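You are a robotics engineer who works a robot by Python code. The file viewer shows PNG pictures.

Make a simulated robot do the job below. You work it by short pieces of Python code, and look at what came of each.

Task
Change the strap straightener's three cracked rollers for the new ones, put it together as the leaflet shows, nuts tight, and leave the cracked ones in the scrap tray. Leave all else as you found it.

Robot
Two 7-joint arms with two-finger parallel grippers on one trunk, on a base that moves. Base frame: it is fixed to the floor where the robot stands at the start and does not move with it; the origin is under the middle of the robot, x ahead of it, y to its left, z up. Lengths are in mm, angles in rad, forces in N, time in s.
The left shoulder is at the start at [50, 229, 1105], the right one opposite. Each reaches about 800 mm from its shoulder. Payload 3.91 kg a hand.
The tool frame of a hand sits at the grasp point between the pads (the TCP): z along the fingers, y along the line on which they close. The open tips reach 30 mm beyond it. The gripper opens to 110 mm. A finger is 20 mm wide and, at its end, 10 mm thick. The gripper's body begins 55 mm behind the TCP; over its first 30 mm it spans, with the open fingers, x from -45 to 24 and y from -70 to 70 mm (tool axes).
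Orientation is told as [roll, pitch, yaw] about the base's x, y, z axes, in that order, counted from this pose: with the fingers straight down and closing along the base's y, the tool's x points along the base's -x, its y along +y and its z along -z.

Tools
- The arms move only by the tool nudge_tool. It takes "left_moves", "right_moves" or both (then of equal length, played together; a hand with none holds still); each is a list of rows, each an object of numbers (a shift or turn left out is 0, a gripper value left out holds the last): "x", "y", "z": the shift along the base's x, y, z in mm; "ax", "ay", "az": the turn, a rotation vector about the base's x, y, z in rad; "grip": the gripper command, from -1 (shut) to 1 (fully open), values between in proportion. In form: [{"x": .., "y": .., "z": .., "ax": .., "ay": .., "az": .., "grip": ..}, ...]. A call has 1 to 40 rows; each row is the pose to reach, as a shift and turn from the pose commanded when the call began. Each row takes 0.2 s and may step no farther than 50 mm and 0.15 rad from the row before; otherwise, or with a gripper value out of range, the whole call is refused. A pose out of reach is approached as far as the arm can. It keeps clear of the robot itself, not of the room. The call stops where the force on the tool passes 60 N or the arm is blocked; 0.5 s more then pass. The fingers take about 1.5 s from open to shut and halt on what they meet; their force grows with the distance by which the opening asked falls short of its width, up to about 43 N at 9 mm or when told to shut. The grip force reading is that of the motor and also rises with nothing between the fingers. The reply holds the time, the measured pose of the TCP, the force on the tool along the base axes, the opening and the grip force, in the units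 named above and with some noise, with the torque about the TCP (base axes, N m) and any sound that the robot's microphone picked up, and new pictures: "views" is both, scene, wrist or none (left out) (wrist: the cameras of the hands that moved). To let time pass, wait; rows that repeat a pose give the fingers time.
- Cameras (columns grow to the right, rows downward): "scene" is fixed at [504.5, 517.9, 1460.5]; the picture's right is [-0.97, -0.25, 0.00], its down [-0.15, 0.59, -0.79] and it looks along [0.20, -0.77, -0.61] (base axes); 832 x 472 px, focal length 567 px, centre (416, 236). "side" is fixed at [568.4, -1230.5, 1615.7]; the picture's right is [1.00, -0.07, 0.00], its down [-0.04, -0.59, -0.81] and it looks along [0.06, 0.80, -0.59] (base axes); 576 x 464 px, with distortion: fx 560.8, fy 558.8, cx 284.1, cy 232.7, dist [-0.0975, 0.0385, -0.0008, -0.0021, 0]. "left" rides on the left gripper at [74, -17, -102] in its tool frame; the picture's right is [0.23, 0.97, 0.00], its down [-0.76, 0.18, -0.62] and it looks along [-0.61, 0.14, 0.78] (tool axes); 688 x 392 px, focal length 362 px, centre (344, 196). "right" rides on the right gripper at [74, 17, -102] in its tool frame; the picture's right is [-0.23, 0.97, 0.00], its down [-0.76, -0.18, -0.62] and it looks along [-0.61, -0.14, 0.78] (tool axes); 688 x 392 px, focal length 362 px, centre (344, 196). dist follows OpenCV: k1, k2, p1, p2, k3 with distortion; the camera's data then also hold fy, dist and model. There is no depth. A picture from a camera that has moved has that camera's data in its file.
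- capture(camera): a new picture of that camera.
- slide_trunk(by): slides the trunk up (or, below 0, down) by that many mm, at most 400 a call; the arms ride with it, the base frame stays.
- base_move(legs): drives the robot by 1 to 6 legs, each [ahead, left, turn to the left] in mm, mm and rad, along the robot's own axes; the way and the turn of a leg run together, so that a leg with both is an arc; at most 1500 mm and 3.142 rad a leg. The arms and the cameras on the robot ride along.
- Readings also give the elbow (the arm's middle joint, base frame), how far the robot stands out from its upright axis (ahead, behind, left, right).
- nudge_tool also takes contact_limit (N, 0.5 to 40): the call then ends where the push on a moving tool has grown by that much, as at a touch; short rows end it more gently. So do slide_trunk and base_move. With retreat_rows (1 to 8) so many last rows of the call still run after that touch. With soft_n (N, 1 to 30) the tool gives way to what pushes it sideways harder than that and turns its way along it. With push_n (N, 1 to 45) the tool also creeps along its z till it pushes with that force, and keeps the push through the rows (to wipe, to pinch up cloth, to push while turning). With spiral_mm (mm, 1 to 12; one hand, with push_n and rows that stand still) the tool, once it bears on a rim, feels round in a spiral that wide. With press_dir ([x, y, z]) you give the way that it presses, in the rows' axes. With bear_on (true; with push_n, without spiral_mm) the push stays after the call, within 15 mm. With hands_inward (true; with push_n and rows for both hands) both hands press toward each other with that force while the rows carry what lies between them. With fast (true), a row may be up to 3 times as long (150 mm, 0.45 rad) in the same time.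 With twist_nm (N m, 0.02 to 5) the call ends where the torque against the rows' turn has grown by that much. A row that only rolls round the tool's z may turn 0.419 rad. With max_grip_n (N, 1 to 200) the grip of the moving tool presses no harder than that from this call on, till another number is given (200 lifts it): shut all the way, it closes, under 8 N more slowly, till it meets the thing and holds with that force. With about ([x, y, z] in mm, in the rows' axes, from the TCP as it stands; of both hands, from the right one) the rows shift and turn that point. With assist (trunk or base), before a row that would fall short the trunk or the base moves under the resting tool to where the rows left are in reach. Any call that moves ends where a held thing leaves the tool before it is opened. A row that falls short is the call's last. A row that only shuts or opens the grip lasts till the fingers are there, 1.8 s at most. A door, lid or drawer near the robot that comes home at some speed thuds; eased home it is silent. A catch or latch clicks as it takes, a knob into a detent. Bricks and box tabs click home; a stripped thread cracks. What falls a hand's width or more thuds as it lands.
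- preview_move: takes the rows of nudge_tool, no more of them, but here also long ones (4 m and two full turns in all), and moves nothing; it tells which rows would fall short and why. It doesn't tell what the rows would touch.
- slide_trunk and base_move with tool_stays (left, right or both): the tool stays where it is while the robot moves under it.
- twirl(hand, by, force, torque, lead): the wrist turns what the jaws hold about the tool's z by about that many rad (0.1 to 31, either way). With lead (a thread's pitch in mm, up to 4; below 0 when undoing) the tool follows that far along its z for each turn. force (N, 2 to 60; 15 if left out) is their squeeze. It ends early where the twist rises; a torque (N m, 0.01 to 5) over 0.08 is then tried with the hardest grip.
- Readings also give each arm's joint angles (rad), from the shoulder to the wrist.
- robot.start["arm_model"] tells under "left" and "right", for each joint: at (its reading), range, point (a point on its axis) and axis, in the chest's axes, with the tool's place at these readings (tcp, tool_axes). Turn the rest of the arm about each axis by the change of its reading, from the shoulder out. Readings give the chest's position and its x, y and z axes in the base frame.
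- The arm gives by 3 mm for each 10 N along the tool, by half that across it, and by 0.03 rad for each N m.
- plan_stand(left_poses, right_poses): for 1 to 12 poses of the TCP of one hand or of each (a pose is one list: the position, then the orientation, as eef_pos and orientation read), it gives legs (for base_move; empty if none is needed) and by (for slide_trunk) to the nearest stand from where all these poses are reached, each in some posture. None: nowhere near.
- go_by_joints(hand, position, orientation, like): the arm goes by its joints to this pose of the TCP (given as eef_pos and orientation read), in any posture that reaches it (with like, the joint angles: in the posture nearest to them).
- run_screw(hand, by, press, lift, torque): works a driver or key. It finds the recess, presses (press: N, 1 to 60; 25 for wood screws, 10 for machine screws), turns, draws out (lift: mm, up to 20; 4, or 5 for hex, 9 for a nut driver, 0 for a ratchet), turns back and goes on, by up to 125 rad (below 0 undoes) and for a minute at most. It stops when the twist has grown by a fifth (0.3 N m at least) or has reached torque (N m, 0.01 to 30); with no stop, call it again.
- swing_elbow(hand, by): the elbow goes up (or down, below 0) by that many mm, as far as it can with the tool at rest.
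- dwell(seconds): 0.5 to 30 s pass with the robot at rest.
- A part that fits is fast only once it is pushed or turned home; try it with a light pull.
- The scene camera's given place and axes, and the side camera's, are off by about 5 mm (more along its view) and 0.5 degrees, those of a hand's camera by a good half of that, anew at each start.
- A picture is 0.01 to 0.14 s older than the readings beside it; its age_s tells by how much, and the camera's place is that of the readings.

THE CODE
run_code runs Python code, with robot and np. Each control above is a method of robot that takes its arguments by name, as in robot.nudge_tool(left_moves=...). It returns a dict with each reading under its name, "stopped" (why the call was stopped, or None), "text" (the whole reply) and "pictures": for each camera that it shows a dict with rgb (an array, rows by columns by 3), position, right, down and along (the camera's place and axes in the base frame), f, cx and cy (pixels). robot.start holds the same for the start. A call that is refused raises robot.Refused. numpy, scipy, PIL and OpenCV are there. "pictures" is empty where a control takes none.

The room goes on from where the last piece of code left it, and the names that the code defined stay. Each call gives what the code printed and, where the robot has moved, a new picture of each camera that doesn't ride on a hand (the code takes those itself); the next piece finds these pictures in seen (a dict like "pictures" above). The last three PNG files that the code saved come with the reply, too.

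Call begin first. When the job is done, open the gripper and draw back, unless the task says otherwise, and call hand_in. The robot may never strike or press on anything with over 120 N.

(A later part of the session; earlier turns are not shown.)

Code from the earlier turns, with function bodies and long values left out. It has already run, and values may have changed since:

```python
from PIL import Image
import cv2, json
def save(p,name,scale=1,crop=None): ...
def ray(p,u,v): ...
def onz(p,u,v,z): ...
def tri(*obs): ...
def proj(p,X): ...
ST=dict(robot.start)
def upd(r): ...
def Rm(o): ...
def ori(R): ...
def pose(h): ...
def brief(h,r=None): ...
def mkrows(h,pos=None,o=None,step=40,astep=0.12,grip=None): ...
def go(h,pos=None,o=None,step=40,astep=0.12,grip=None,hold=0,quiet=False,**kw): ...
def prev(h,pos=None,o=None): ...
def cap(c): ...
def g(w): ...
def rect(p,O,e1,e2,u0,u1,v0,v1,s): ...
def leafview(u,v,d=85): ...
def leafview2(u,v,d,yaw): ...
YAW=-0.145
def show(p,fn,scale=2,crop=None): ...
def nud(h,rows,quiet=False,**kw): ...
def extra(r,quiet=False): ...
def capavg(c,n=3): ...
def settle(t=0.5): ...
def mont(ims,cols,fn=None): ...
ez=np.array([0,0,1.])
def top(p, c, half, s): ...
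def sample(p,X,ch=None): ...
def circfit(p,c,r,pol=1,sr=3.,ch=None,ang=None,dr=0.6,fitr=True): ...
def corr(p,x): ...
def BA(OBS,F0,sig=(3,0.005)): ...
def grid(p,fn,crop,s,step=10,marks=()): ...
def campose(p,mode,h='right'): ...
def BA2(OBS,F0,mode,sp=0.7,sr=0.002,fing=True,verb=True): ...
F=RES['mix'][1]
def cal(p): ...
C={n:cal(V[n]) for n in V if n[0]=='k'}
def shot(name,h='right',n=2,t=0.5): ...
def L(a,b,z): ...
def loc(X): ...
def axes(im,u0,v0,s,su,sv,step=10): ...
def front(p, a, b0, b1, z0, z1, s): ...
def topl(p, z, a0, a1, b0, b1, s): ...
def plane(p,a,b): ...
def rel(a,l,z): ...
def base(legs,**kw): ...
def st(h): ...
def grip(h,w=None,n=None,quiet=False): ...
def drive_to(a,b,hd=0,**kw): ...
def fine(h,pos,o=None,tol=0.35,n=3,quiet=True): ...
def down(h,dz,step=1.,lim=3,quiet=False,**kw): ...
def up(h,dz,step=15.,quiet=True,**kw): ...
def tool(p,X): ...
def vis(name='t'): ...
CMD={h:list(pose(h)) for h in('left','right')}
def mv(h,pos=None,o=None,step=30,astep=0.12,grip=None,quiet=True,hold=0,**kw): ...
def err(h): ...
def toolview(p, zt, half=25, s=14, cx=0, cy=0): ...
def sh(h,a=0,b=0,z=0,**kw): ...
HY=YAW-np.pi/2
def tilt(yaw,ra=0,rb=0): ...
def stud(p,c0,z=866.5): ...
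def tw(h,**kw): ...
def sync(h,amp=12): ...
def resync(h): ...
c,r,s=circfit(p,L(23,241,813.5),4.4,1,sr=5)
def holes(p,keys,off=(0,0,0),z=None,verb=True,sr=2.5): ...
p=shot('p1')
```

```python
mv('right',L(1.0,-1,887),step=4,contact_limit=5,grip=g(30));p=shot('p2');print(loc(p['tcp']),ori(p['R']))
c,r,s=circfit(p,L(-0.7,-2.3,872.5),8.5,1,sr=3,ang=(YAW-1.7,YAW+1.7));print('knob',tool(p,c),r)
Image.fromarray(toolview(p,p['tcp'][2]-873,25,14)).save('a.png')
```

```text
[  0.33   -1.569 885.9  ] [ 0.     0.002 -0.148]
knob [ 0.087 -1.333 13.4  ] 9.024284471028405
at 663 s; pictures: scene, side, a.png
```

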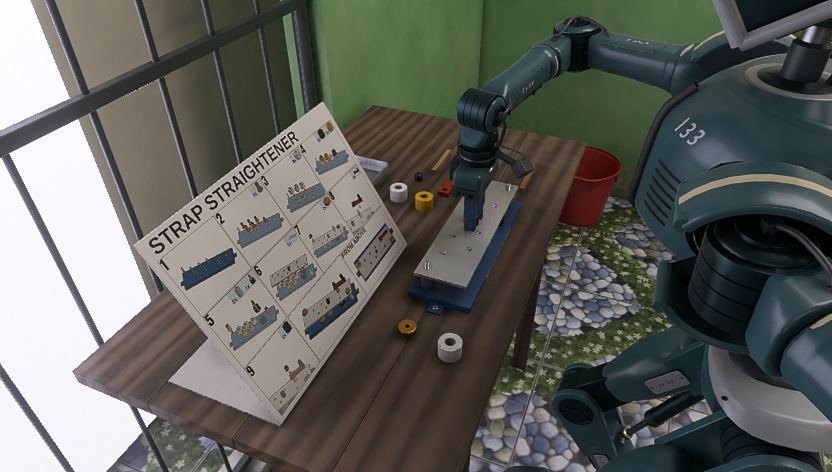

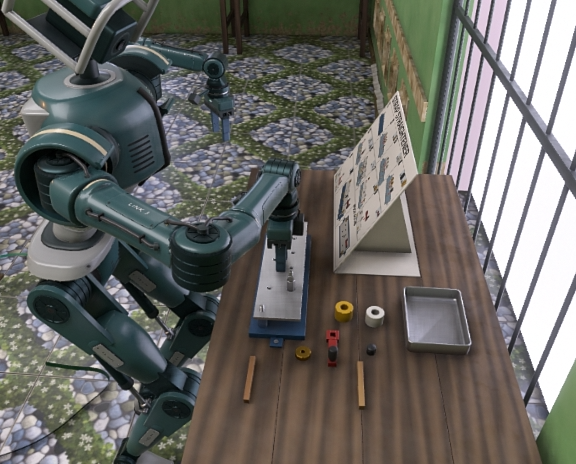

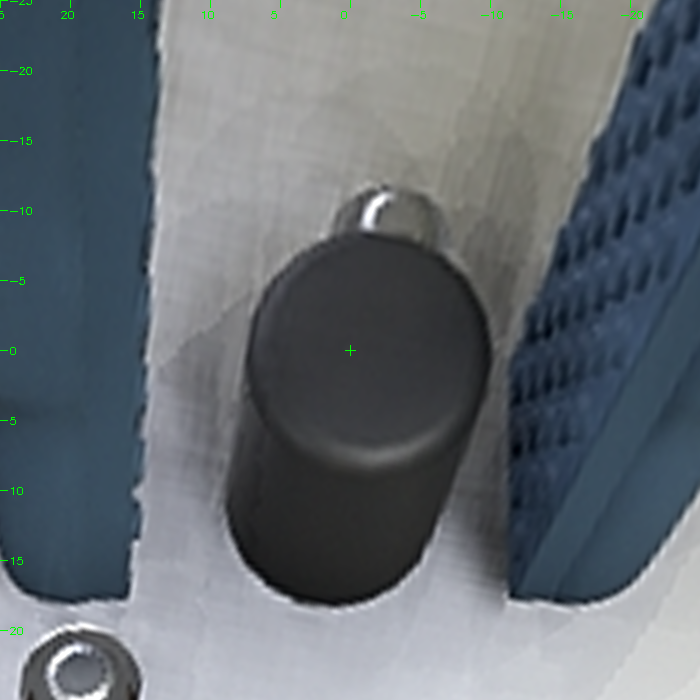

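```python
sh('right',0,-1.3,0);grip('right',None,200)
p=shot('p3');print(loc(p['tcp']),ori(p['R']),ST['right_mean force'],ST['right_moment']);H0=holes(p,['K','Y2','W2','W1','Y1'])
HT0={k:tool(p,c) for k,c in H0.items()}
sh('right',z=10,step=1,contact_limit=14,quiet=False)
p=shot('p4');print(loc(p['tcp']),ori(p['R']),ST['right_mean force'],ST['right_moment'])
mont([C['p3']['rgb'][:260],C['p4']['rgb'][:260]],1,'t.png');save(np.array(Image.open('t.png')),'a.png',2)
```

```text
right t 664.5 pos [623.6, -313.4, 885.6] ori [0.001, 0.002, -0.148] F [-0.2, -0.1, 0.1] M [0.02, -0.01, 0.0] w 17.3 gf 43.2 STOP: None
   >> right joints allow a turn about the tool's z of: [4.887, -1.047]
[ -1.183  -1.588 885.6  ] [ 0.002  0.001 -0.149] [0.14, -0.03, -0.14] [0.01, 0.0, -0.03]
   K [-19.283 -73.117 852.025] 5.0 11.2 tool [ 17.742 -71.661  33.485]
   Y2 [-16.135  19.441 852.004] 4.9 11.8 tool [14.994 20.91  33.651]
   W2 [ 21.21   45.655 852.086] 5.17 11.2 tool [-22.237  47.285  33.558]
   W1 [ 21.006  97.733 851.957] 5.0 9.7 tool [-21.808  99.362  33.771]
   Y1 [-15.787  71.974 851.659] 5.0 10.4 tool [14.872 73.443 34.081]
right t 667.2 pos [625.2, -313.5, 893.2] ori [0.001, 0.002, -0.148] F [0.1, 0.4, -5.2] M [-0.05, 0.03, -0.01] w 17.3 gf 43.6 STOP: None
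   >> right joints allow a turn about the tool's z of: [4.887, -1.047]
[  0.33   -1.569 893.   ] [ 0.002  0.001 -0.149] [-0.61, 0.51, -4.63] [0.0, 0.0, -0.02]
at 668 s; pictures: scene, side, t.png, a.png
```

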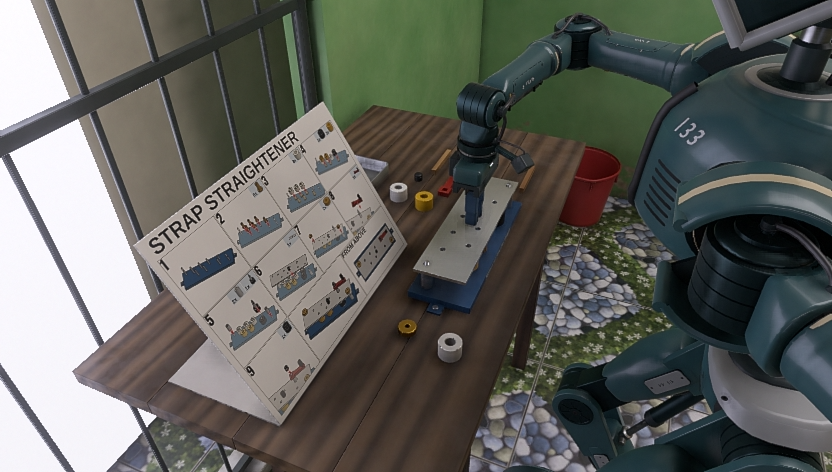

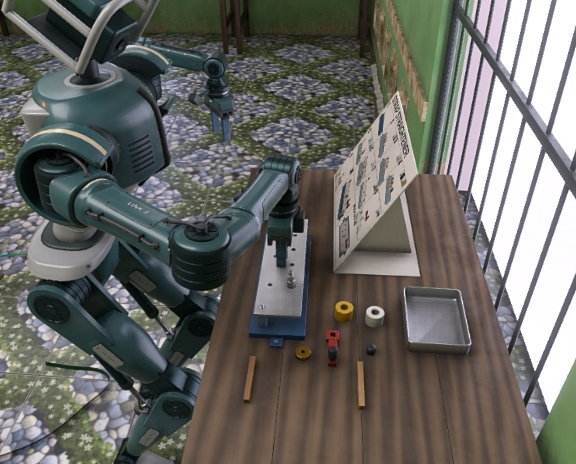

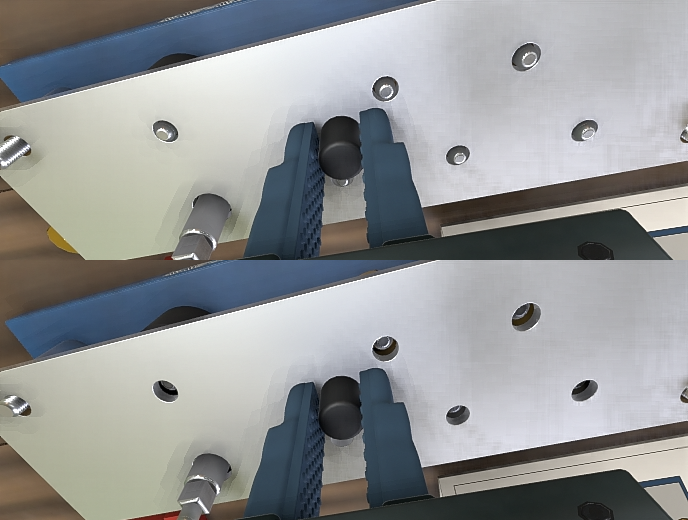

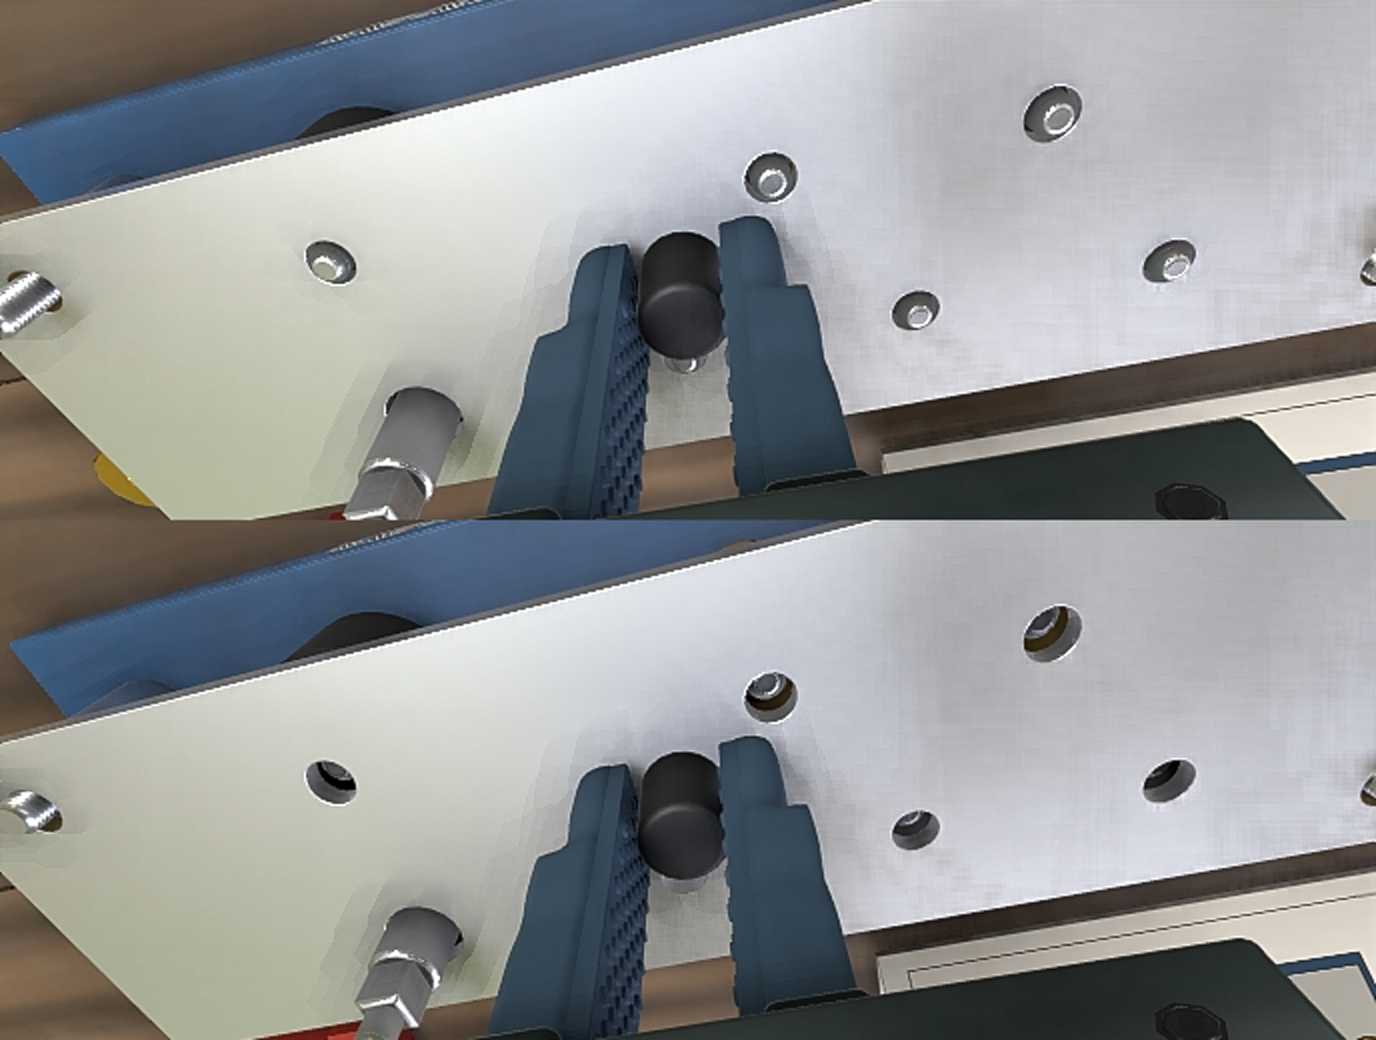

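```python
sh('right',z=14,step=1.2,contact_limit=5,quiet=False);p=shot('p5');print(loc(p['tcp']),ST['right_mean force'],ST['right_moment'])
sh('right',z=16,step=1.2,contact_limit=5,quiet=False);p=shot('p6');print(loc(p['tcp']),ST['right_mean force'],ST['right_moment'])
save(mont([C['p5']['rgb'][:260],C['p6']['rgb'][:260]],1),'a.png',2)
```

```text
right t 670.4 pos [624.0, -312.5, 908.5] ori [0.001, 0.002, -0.148] F [0.3, 0.7, -3.6] M [-0.01, 0.0, -0.03] w 17.3 gf 43.2 STOP: None
   >> right joints allow a turn about the tool's z of: [4.887, -1.047]
[ -0.804  -0.724 908.5  ] [-0.34, 0.25, -4.26] [-0.01, 0.01, 0.01]
right t 674.2 pos [624.2, -313.9, 924.9] ori [0.001, 0.002, -0.148] F [-0.3, -0.3, -4.6] M [-0.05, 0.01, -0.05] w 17.3 gf 42.9 STOP: None
   >> right joints allow a turn about the tool's z of: [4.712, -1.047]
[ -0.418  -1.981 924.9  ] [0.16, 0.17, -4.21] [0.02, 0.02, 0.0]
at 675 s; pictures: scene, side, a.png
```

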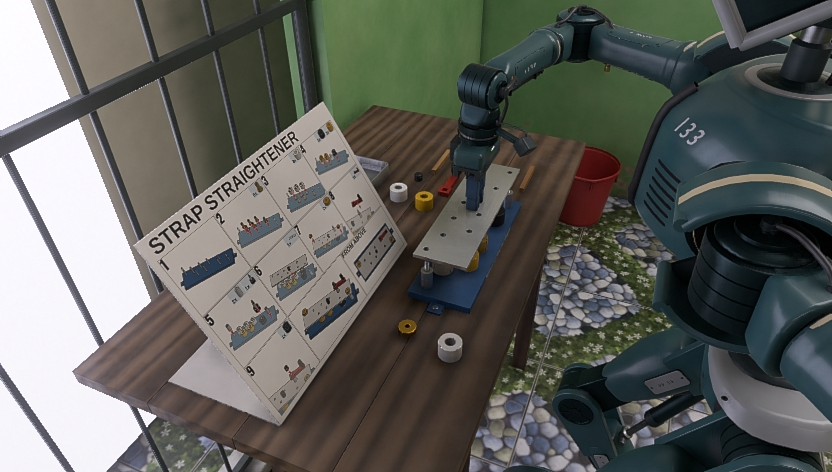

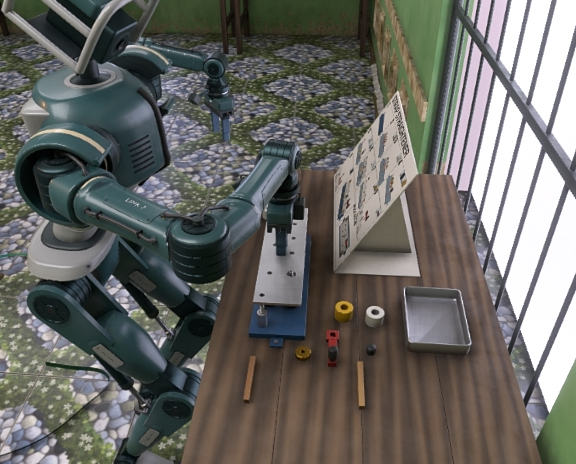

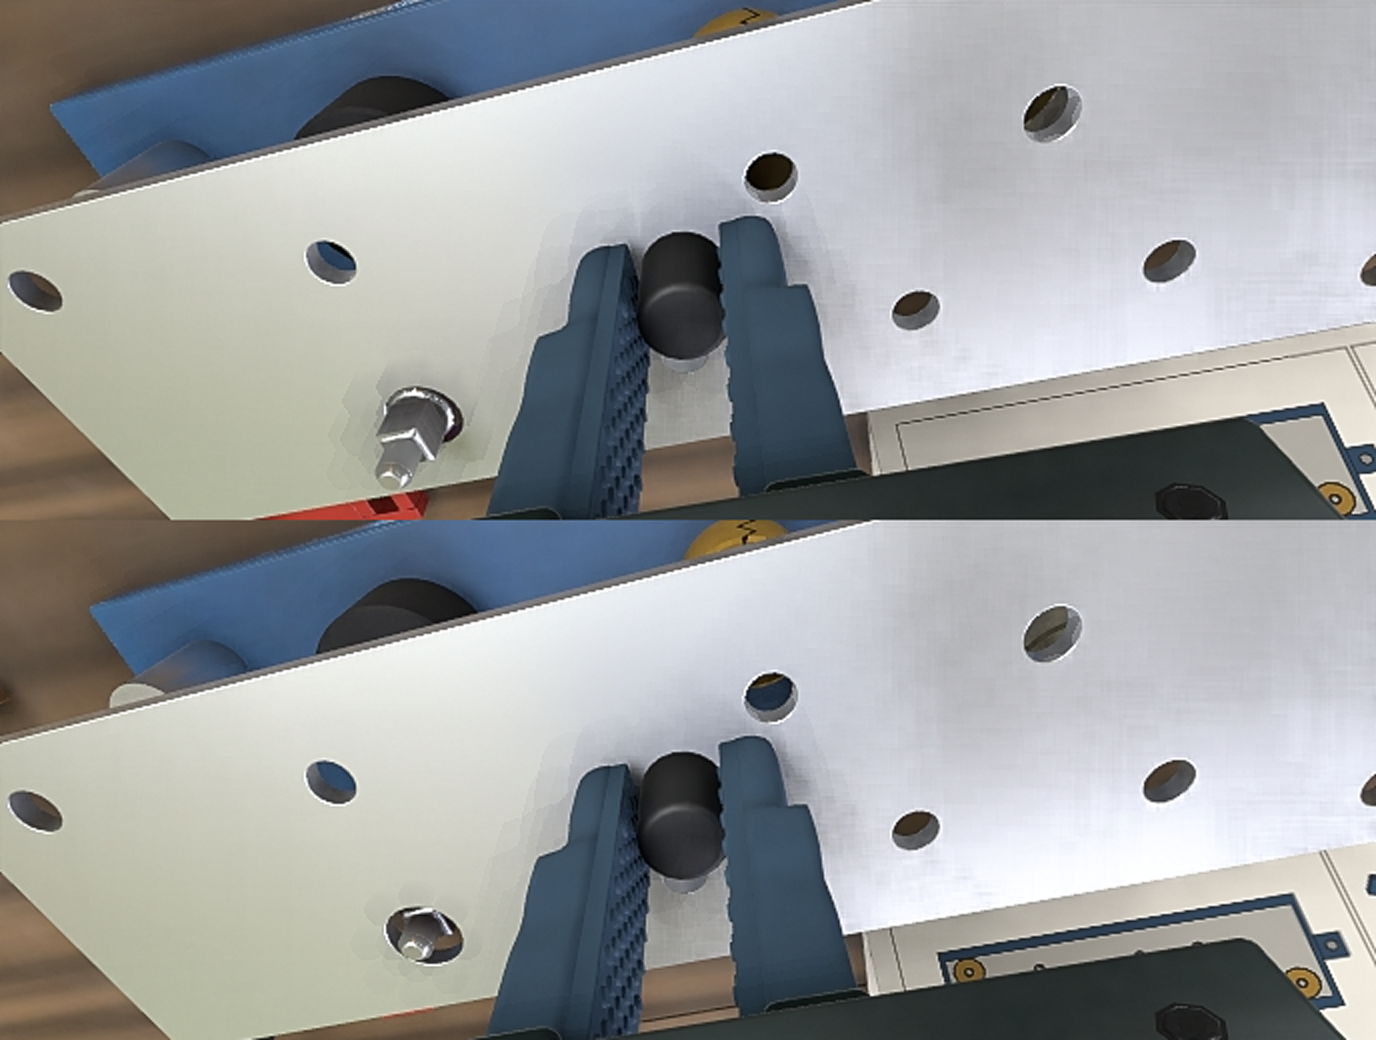

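```python
COVCMD=[CMD['right'][0].copy(),CMD['right'][1].copy()];print(loc(COVCMD[0]))
sh('right',z=20,step=2,contact_limit=5);p=shot('p7')
sh('right',z=25,step=5)
mv('right',L(45,-170,972),step=12)
mv('right',L(62,-287,972),[0,0,HY],step=12,astep=0.06)
mv('right',L(62,-287,875),step=10);p=shot('p8');print(loc(p['tcp']),ST['right_mean force'],ST['right_moment'])
save(mont([C['p7']['rgb'][:260],C['p8']['rgb'][:260]],1),'a.png',2)
```

```text
[  1.   -2.3 927. ]
[  61.18  -287.477  874.1  ] [-0.15, -0.11, -4.59] [0.03, 0.01, 0.04]
at 692 s; pictures: scene, side, a.png
```

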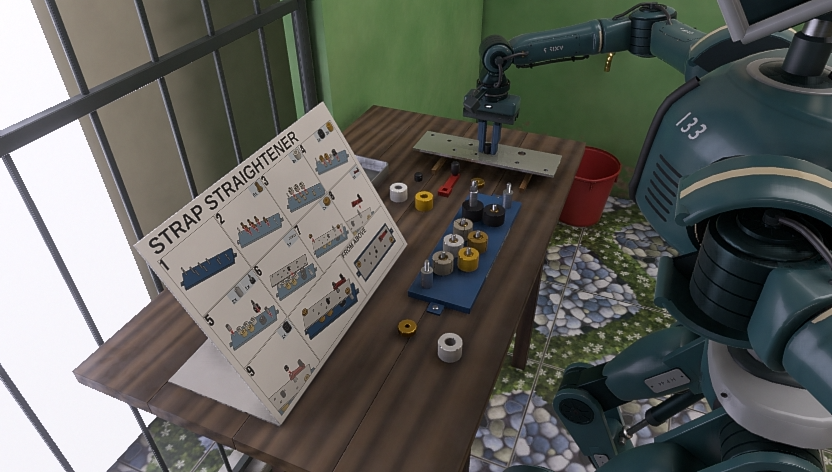

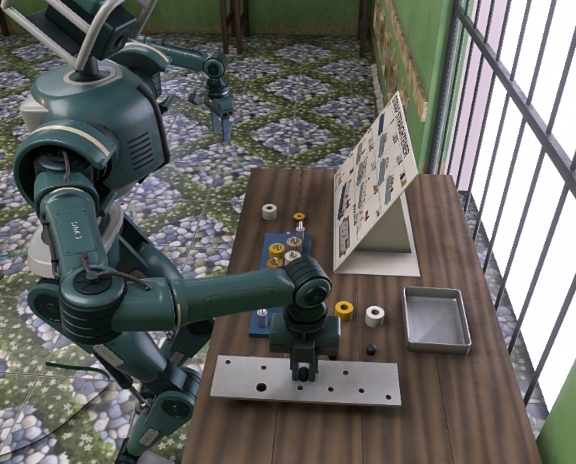

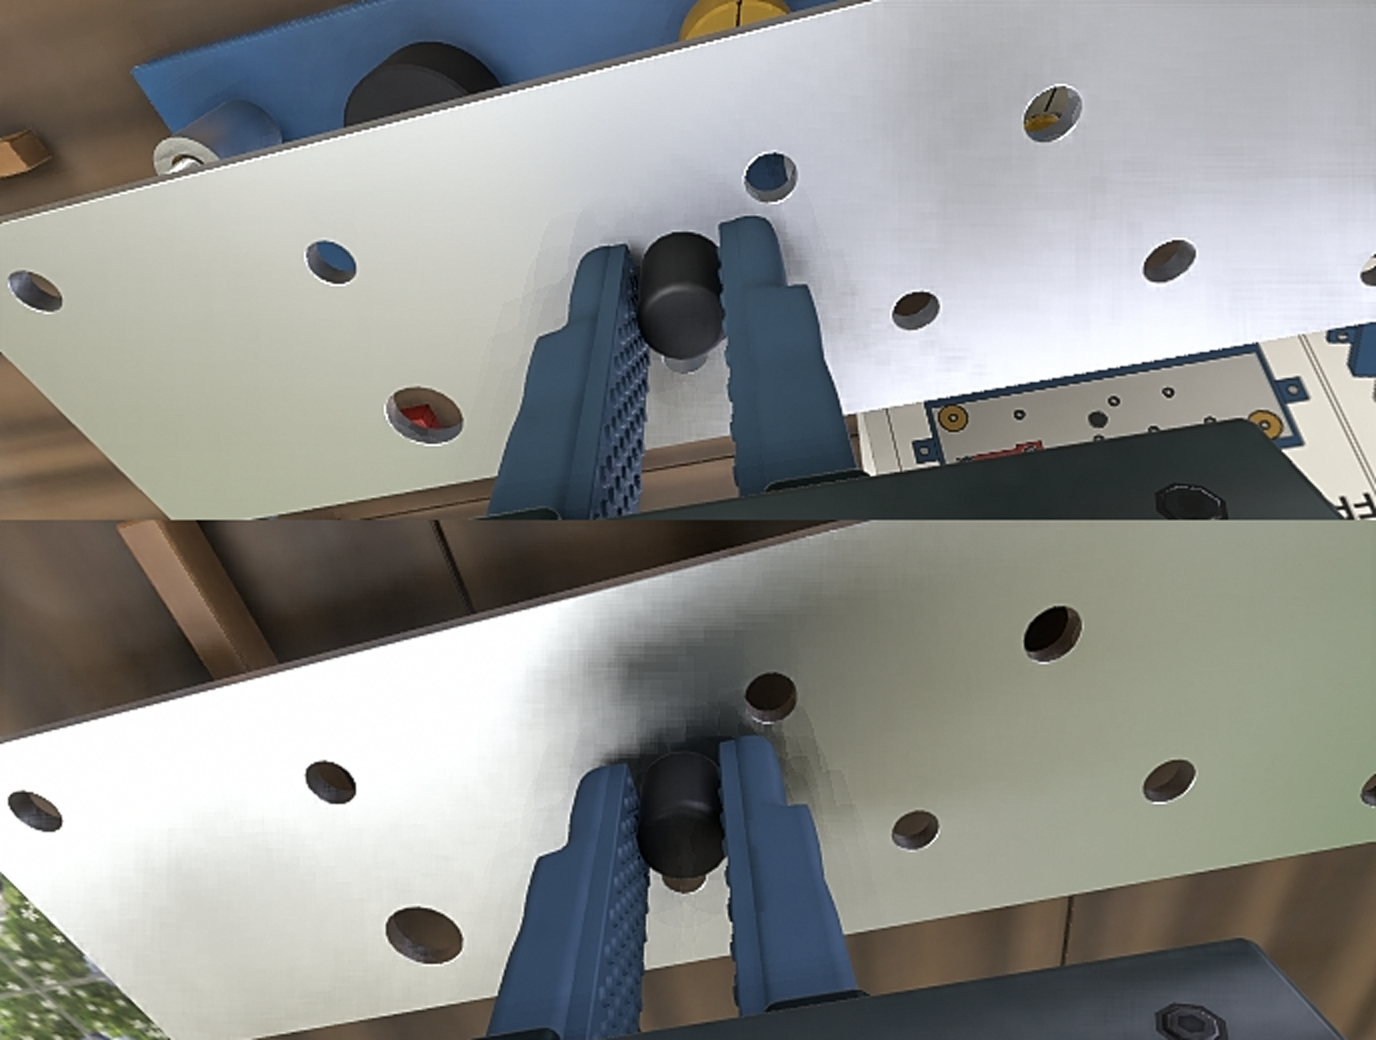

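```python
mv('right',L(62,-287,858),step=3,contact_limit=3);settle()
sh('right',z=-14,step=0.7,contact_limit=5,quiet=False);settle();print(ST['right_mean force'],loc(ST['right_eef_pos']),loc(CMD['right'][0]))
```

```text
right t 697.9 pos [643.6, -603.5, 848.9] ori [0.002, 0.004, -1.712] F [-0.2, 0.4, -2.2] M [0.01, 0.03, -0.01] w 17.3 gf 43.2 STOP: stopped in row 15 (right hand): the force on the tool changed by as much as was asked; the commanded pose now lies on the row's line, as far along as the tool got
   >> right joints allow a turn about the tool's z of: [4.014, -1.92] | stopped in row 15 (right hand): the force on the tool changed by as much as was asked; the commanded pose now lies on the row's line, as far along as the tool got
[-0.45, 0.08, -2.87] [  60.524 -285.753  848.9  ] [  62.  -287.   848.9]
at 698 s; pictures: scene, side
```

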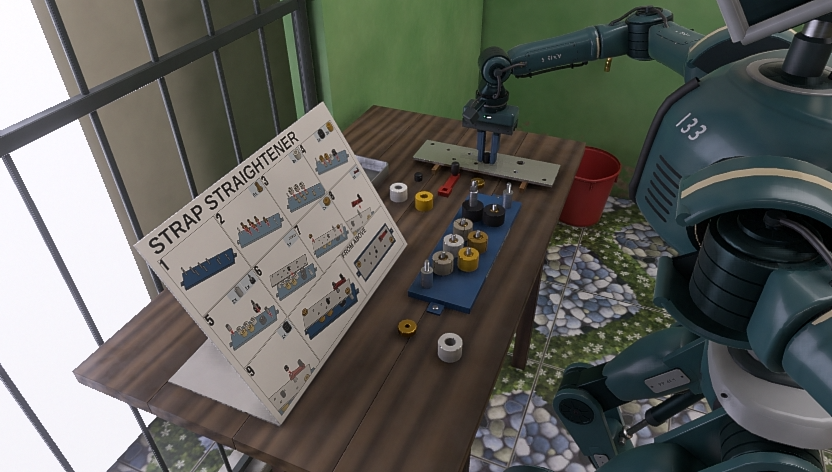

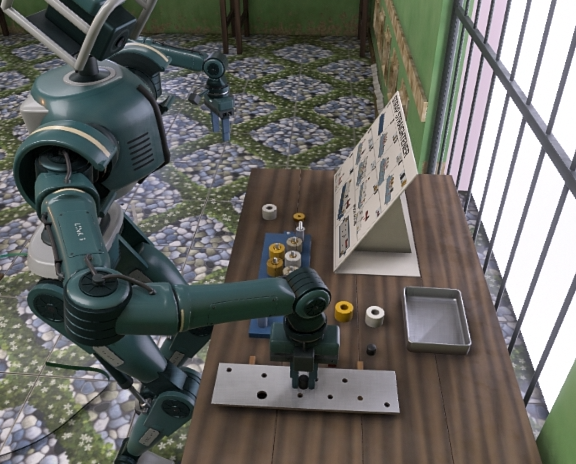

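```python
sh('right',z=-1.2);settle();print(ST['right_mean force'])
grip('right',34);p=shot('p9');COVT=CMD['right'][0].copy();print(loc(p['tcp']))
sh('right',z=40,step=8);sh('right',z=90)
mv('right',L(0,20,950),[0,0,YAW],grip=g(110));p=shot('i1');save(p,'a.png',2,(0,0,688,280))
mv('right',L(0,20,950),[0,0,YAW-np.pi+0.02],astep=0.14);p=shot('i2');save(p,'b.png',2,(0,0,688,280))
mont([topl(C[n],843,55,-55,165,-165,4) for n in('i1','i2')],1,'c.png');
```

```text
[-0.55, -0.04, -0.46]
right t 701.0 pos [643.7, -603.5, 849.0] ori [0.002, 0.004, -1.712] F [0.5, -0.6, -0.2] M [-0.03, 0.01, 0.0] w 34.1 gf 0.1 STOP: None
   >> right joints allow a turn about the tool's z of: [4.014, -1.92]
[  60.524 -285.753  848.9  ]
at 713 s; pictures: scene, side, a.png, b.png, c.png
```

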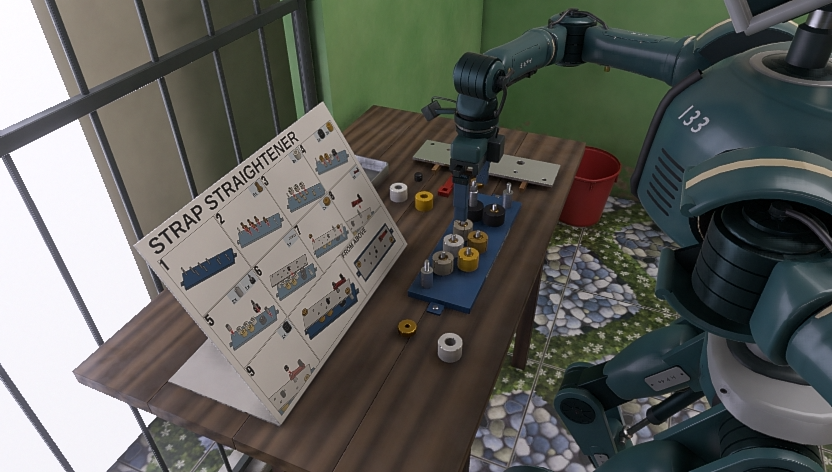

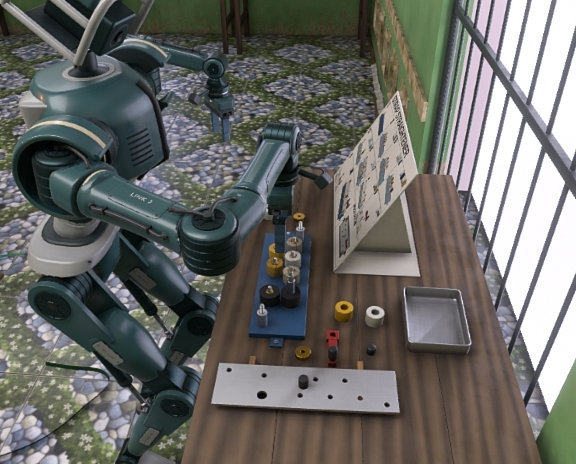

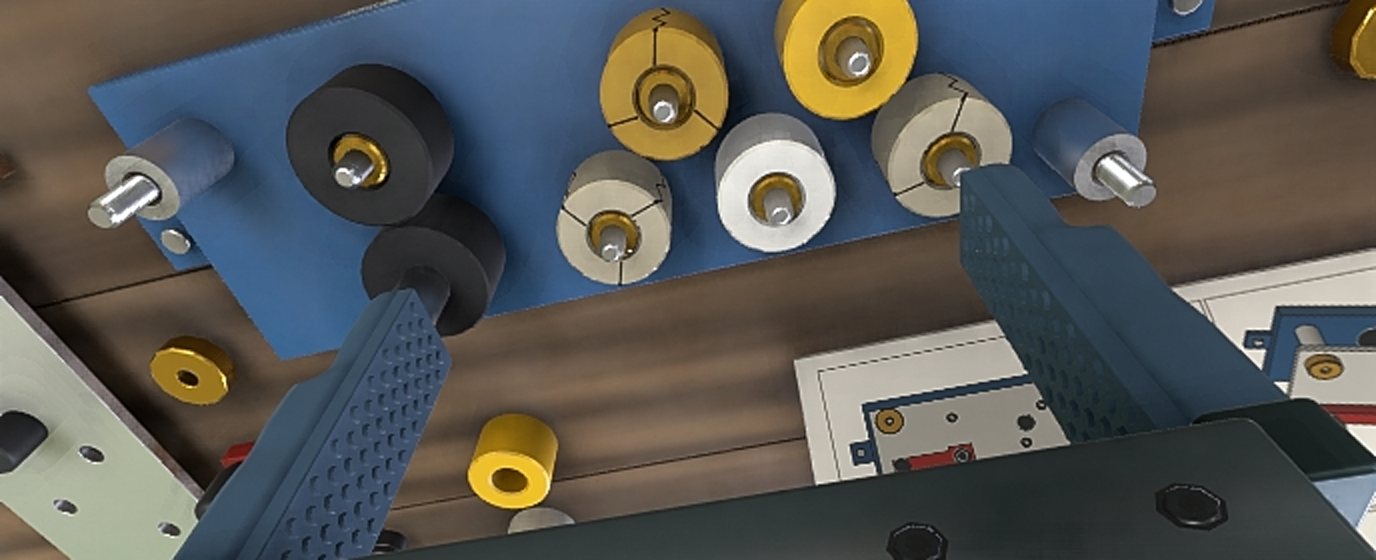

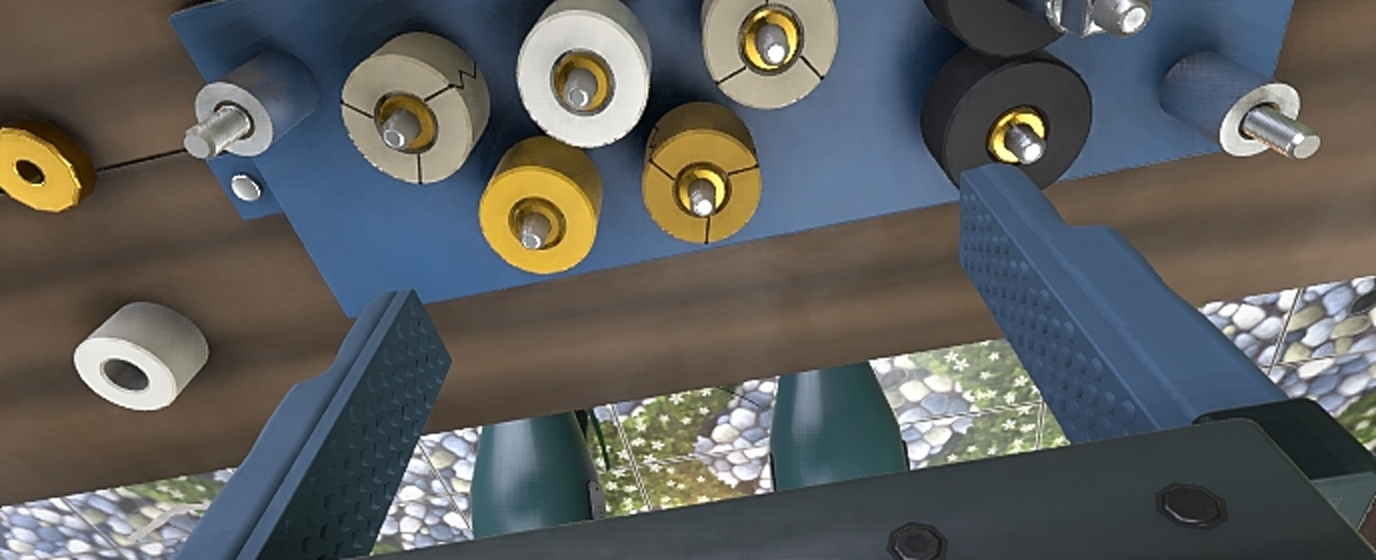

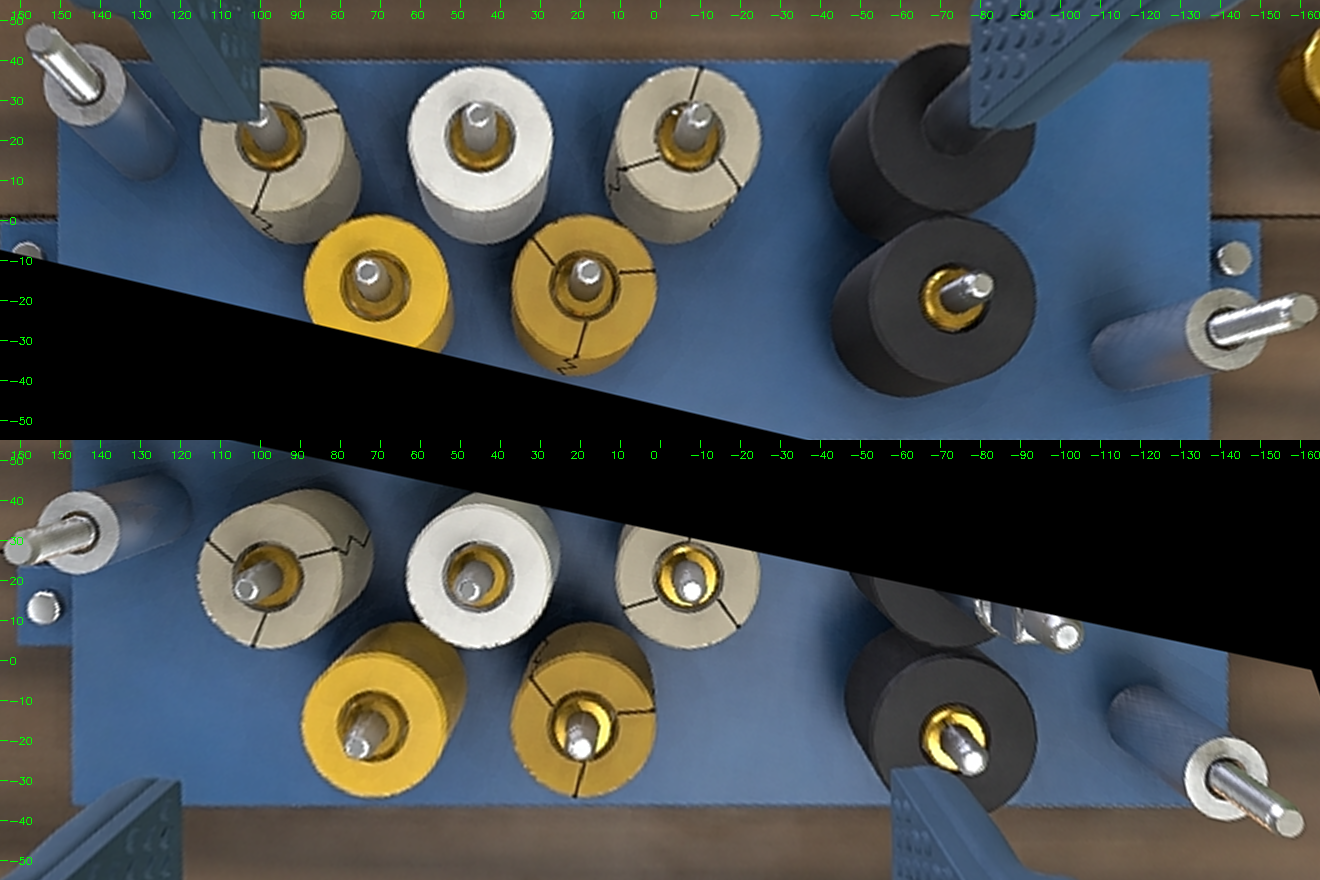

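```python
deg=np.pi/180
def roller(p,c0,z,r=17.6,sr=3,pol=-1,ch=None):
    c,rr,s=circfit(p,np.array([c0[0],c0[1],z]),r,pol,sr=sr,ch=ch);return c,rr,s
def tv(p,z,X=None,half=30,s=12):
    im=toolview(p,p['tcp'][2]-z,half,s)
    if X is not None:
        t=tool(p,X);cv2.circle(im,(int((half-t[1])*s),int((half+t[0])*s)),4,(255,0,0),1)
    return im
PSI={'W1':-115*deg,'W3':-70*deg,'Y2':-130*deg}
k='W3';yw=YAW+PSI[k];pk=F[k]*[1,1,0]+[0.3,-0.5,0]
mv('right',pk+ez*950,[0,0,yw],grip=g(50),astep=0.14)
mv('right',pk+ez*892,step=15);p=shot('t');c,r,s=roller(p,pk,843,ch=[1,0,0]);print(loc(c),r,s,tool(p,c),loc(p['tcp']),ori(p['R']));a=tv(p,843,c)
mv('right',pk+ez*857,step=4,contact_limit=5,quiet=False);p=shot('t');c,r,s=roller(p,pk,843,ch=[1,0,0]);print(loc(c),r,s,tool(p,c),loc(p['tcp']),ori(p['R']))
mont([a,tv(p,843,c)],2,'a.png');
```

```text
[ 20.634  -6.565 843.   ] 17.88729633387129 7.294477467036089 [ 0.43  -0.348 48.898] [ 20.88   -6.653 891.9  ] [ 0.003 -0.005 -1.369]
right t 720.4 pos [643.7, -320.5, 857.9] ori [0.004, -0.006, -1.369] F [-0.4, -0.3, 0.5] M [-0.01, -0.02, -0.03] w 49.8 gf 0.1 STOP: None
   >> right joints allow a turn about the tool's z of: [3.84, -2.269]
[ 20.953  -7.422 843.   ] 17.891856389570748 6.409779755062825 [-2.31   0.67  15.009] [ 19.491  -5.441 858.   ] [ 0.002 -0.003 -1.369]
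at 721 s; pictures: scene, side, a.png
```

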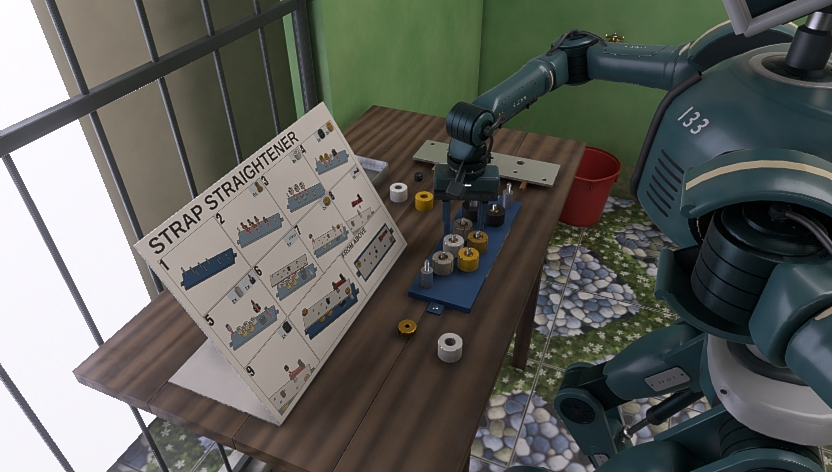

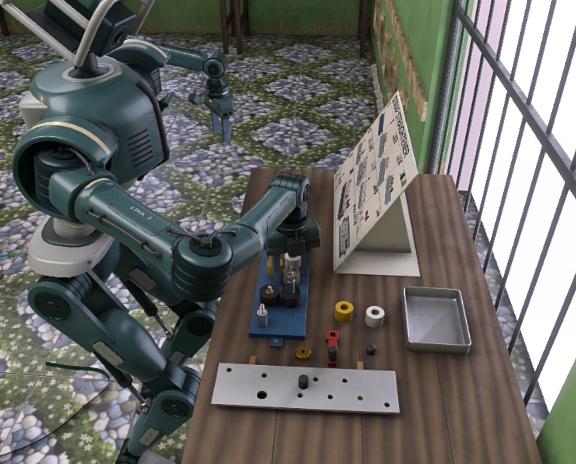

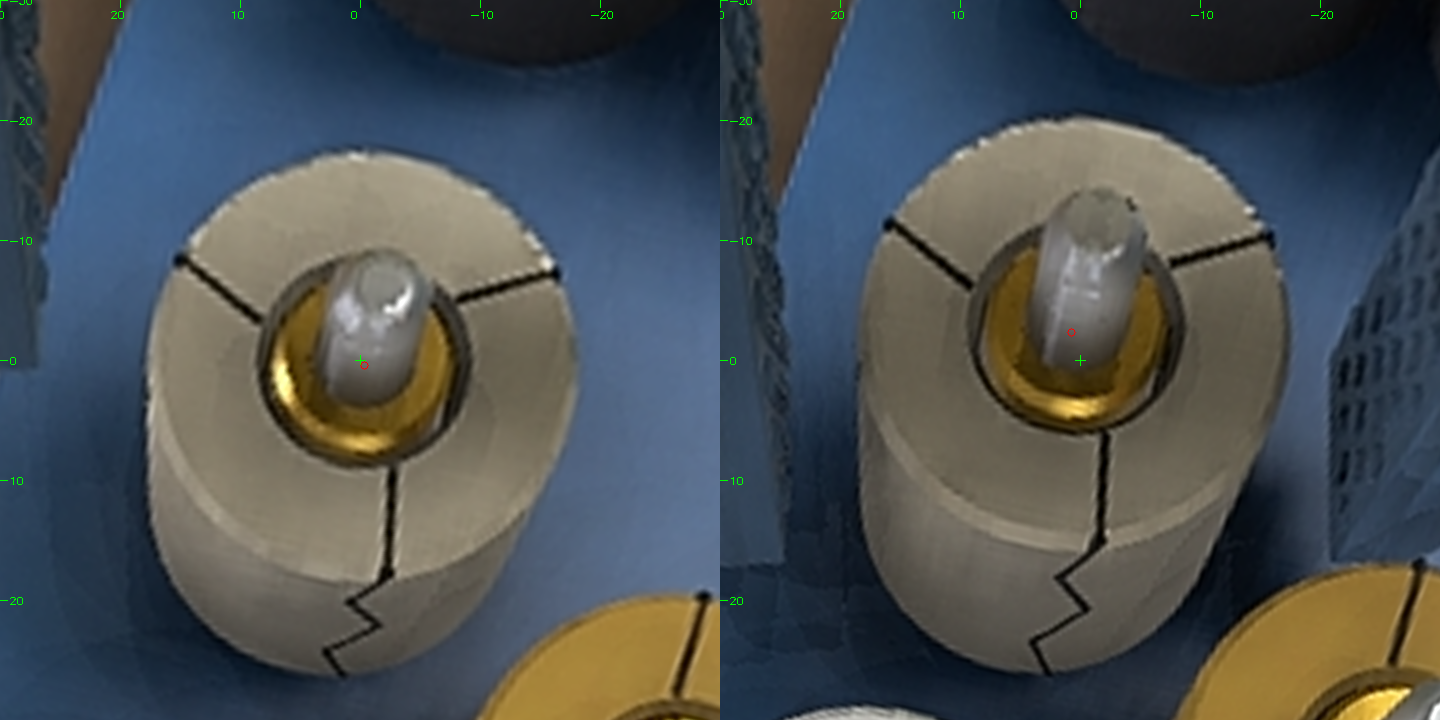

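```python
def nudge_tool_xy(p,c,h='right',tx=0,ty=0):
    t=tool(p,c);d=p['R']@np.array([t[0]-tx,t[1]-ty,0]);d[2]=0
    return mv(h,CMD[h][0]+d,step=2)
nudge_tool_xy(p,c);p=shot('t');c,r,s=roller(p,pk,843,ch=[1,0,0]);print(tool(p,c),loc(p['tcp']))
grip('right',None,15);p=shot('g1');print(ST['right_mean force'])
sh('right',z=16,step=1,contact_limit=6,quiet=False);p=shot('g2');print(ST['right_mean force'])
sh('right',z=16,step=1.5,contact_limit=6,quiet=False);p=shot('g3');print(ST['right_mean force'])
mont([grid(C[n],None,(270,40,420,220),3,20) for n in('g1','g2','g3')],3,'a.png');
```

```text
[-0.819 -1.244 15.301] [ 21.373  -5.873 858.3  ]
right t 723.9 pos [645.3, -320.9, 858.3] ori [0.004, -0.006, -1.369] F [0.1, -0.8, -1.2] M [0.0, 0.0, 0.01] w 34.6 gf 12.9 STOP: None
   >> right joints allow a turn about the tool's z of: [3.84, -2.269]
[0.01, 0.17, -0.04]
right t 727.9 pos [643.7, -323.0, 874.0] ori [0.004, -0.006, -1.369] F [0.4, 0.6, 0.1] M [-0.02, 0.01, -0.01] w 34.6 gf 13.2 STOP: None
   >> right joints allow a turn about the tool's z of: [3.665, -2.269]
[-0.16, 0.64, -0.39]
right t 731.0 pos [643.9, -323.2, 889.7] ori [0.004, -0.006, -1.369] F [0.9, -0.3, -0.6] M [-0.01, 0.0, -0.01] w 34.6 gf 12.5 STOP: None
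   >> right joints allow a turn about the tool's z of: [3.665, -2.269]
[0.19, -0.04, -0.44]
at 732 s; pictures: scene, side, a.png
```

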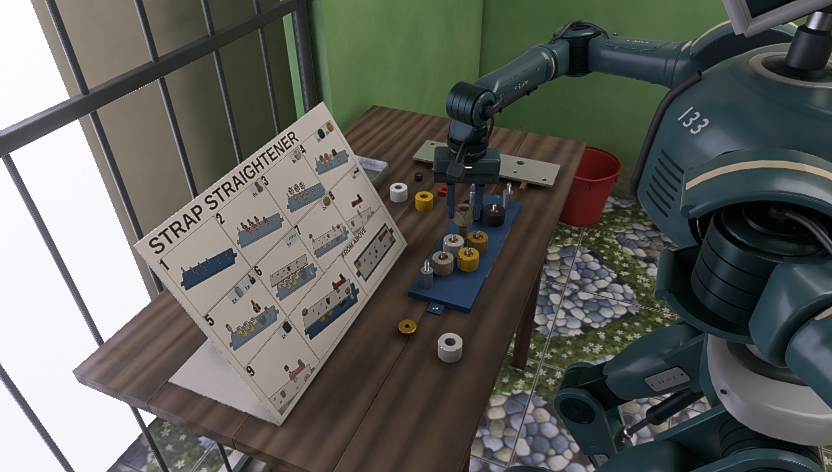

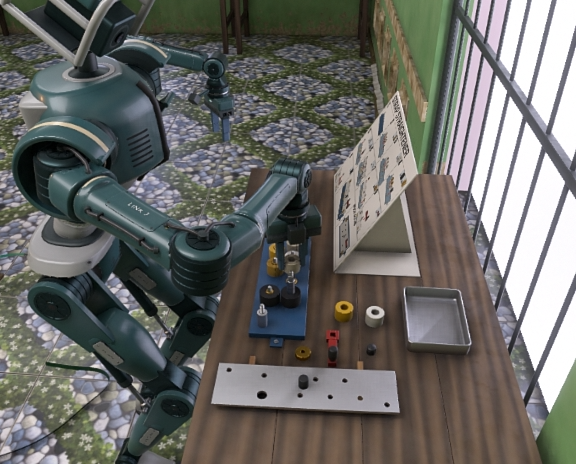

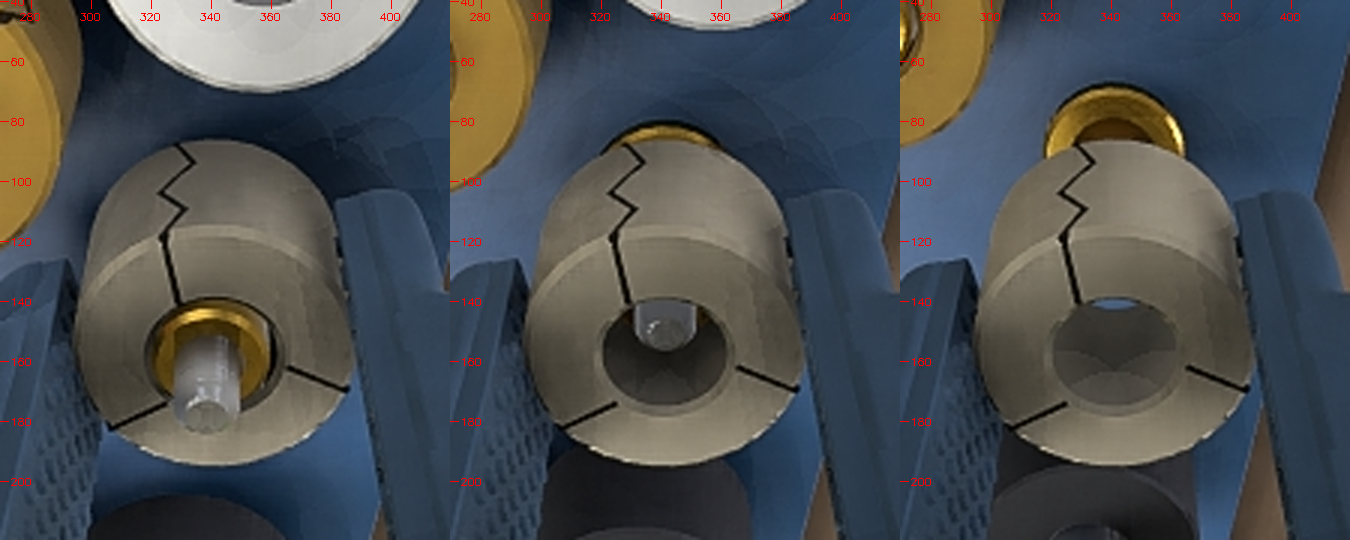

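```python
sh('right',z=14,step=3,contact_limit=6);sh('right',z=60,step=20)
mv('right',L(200,-105,960),[0,-0.1,YAW]);p=shot('tr1')
Image.fromarray(topl(p,828,420,230,10,-220,4)).save('a.png');save(p,'b.png',2)
for t in (0,-0.15,-0.25,-0.35): print(t,end=' ');prev('right',L(305,-130,845),[0,t,YAW])
```

```text
0 right hand would fall short: row 3, 4 (row 3: joint 7 at its end (1 is at the shoulder); short by 32.0 mm and 0.017 rad; no clear posture reaches the last pose from here; it does with the base 100.0 mm ahead and 0.0 to the left and the trunk moved by -150.0; with assist the robot looks for a place from which the rows are in reach)
-0.15 right hand would fall short: row 3, 4 (row 3: joint 7 at its end (1 is at the shoulder); short by 11.0 mm and 0.0 rad; no clear posture reaches the last pose from here; it does with the base 100.0 mm ahead and 0.0 to the left; it does with the tool turned by [-0.07, -0.524, 0.0] rad about the base axes; with assist the robot looks for a place from which the rows are in reach)
-0.25 right hand would fall short: row 4 (row 4: joint 7 at its end (1 is at the shoulder); short by 27.0 mm and 0.017 rad; no clear posture reaches the last pose from here; it does with the base 100.0 mm ahead and 0.0 to the left; it does with the tool turned by [-0.07, -0.524, 0.0] rad about the base axes; with assist the robot looks for a place from which the rows are in reach)
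-0.35 every row is in reach
at 737 s; pictures: scene, side, a.png, b.png
```

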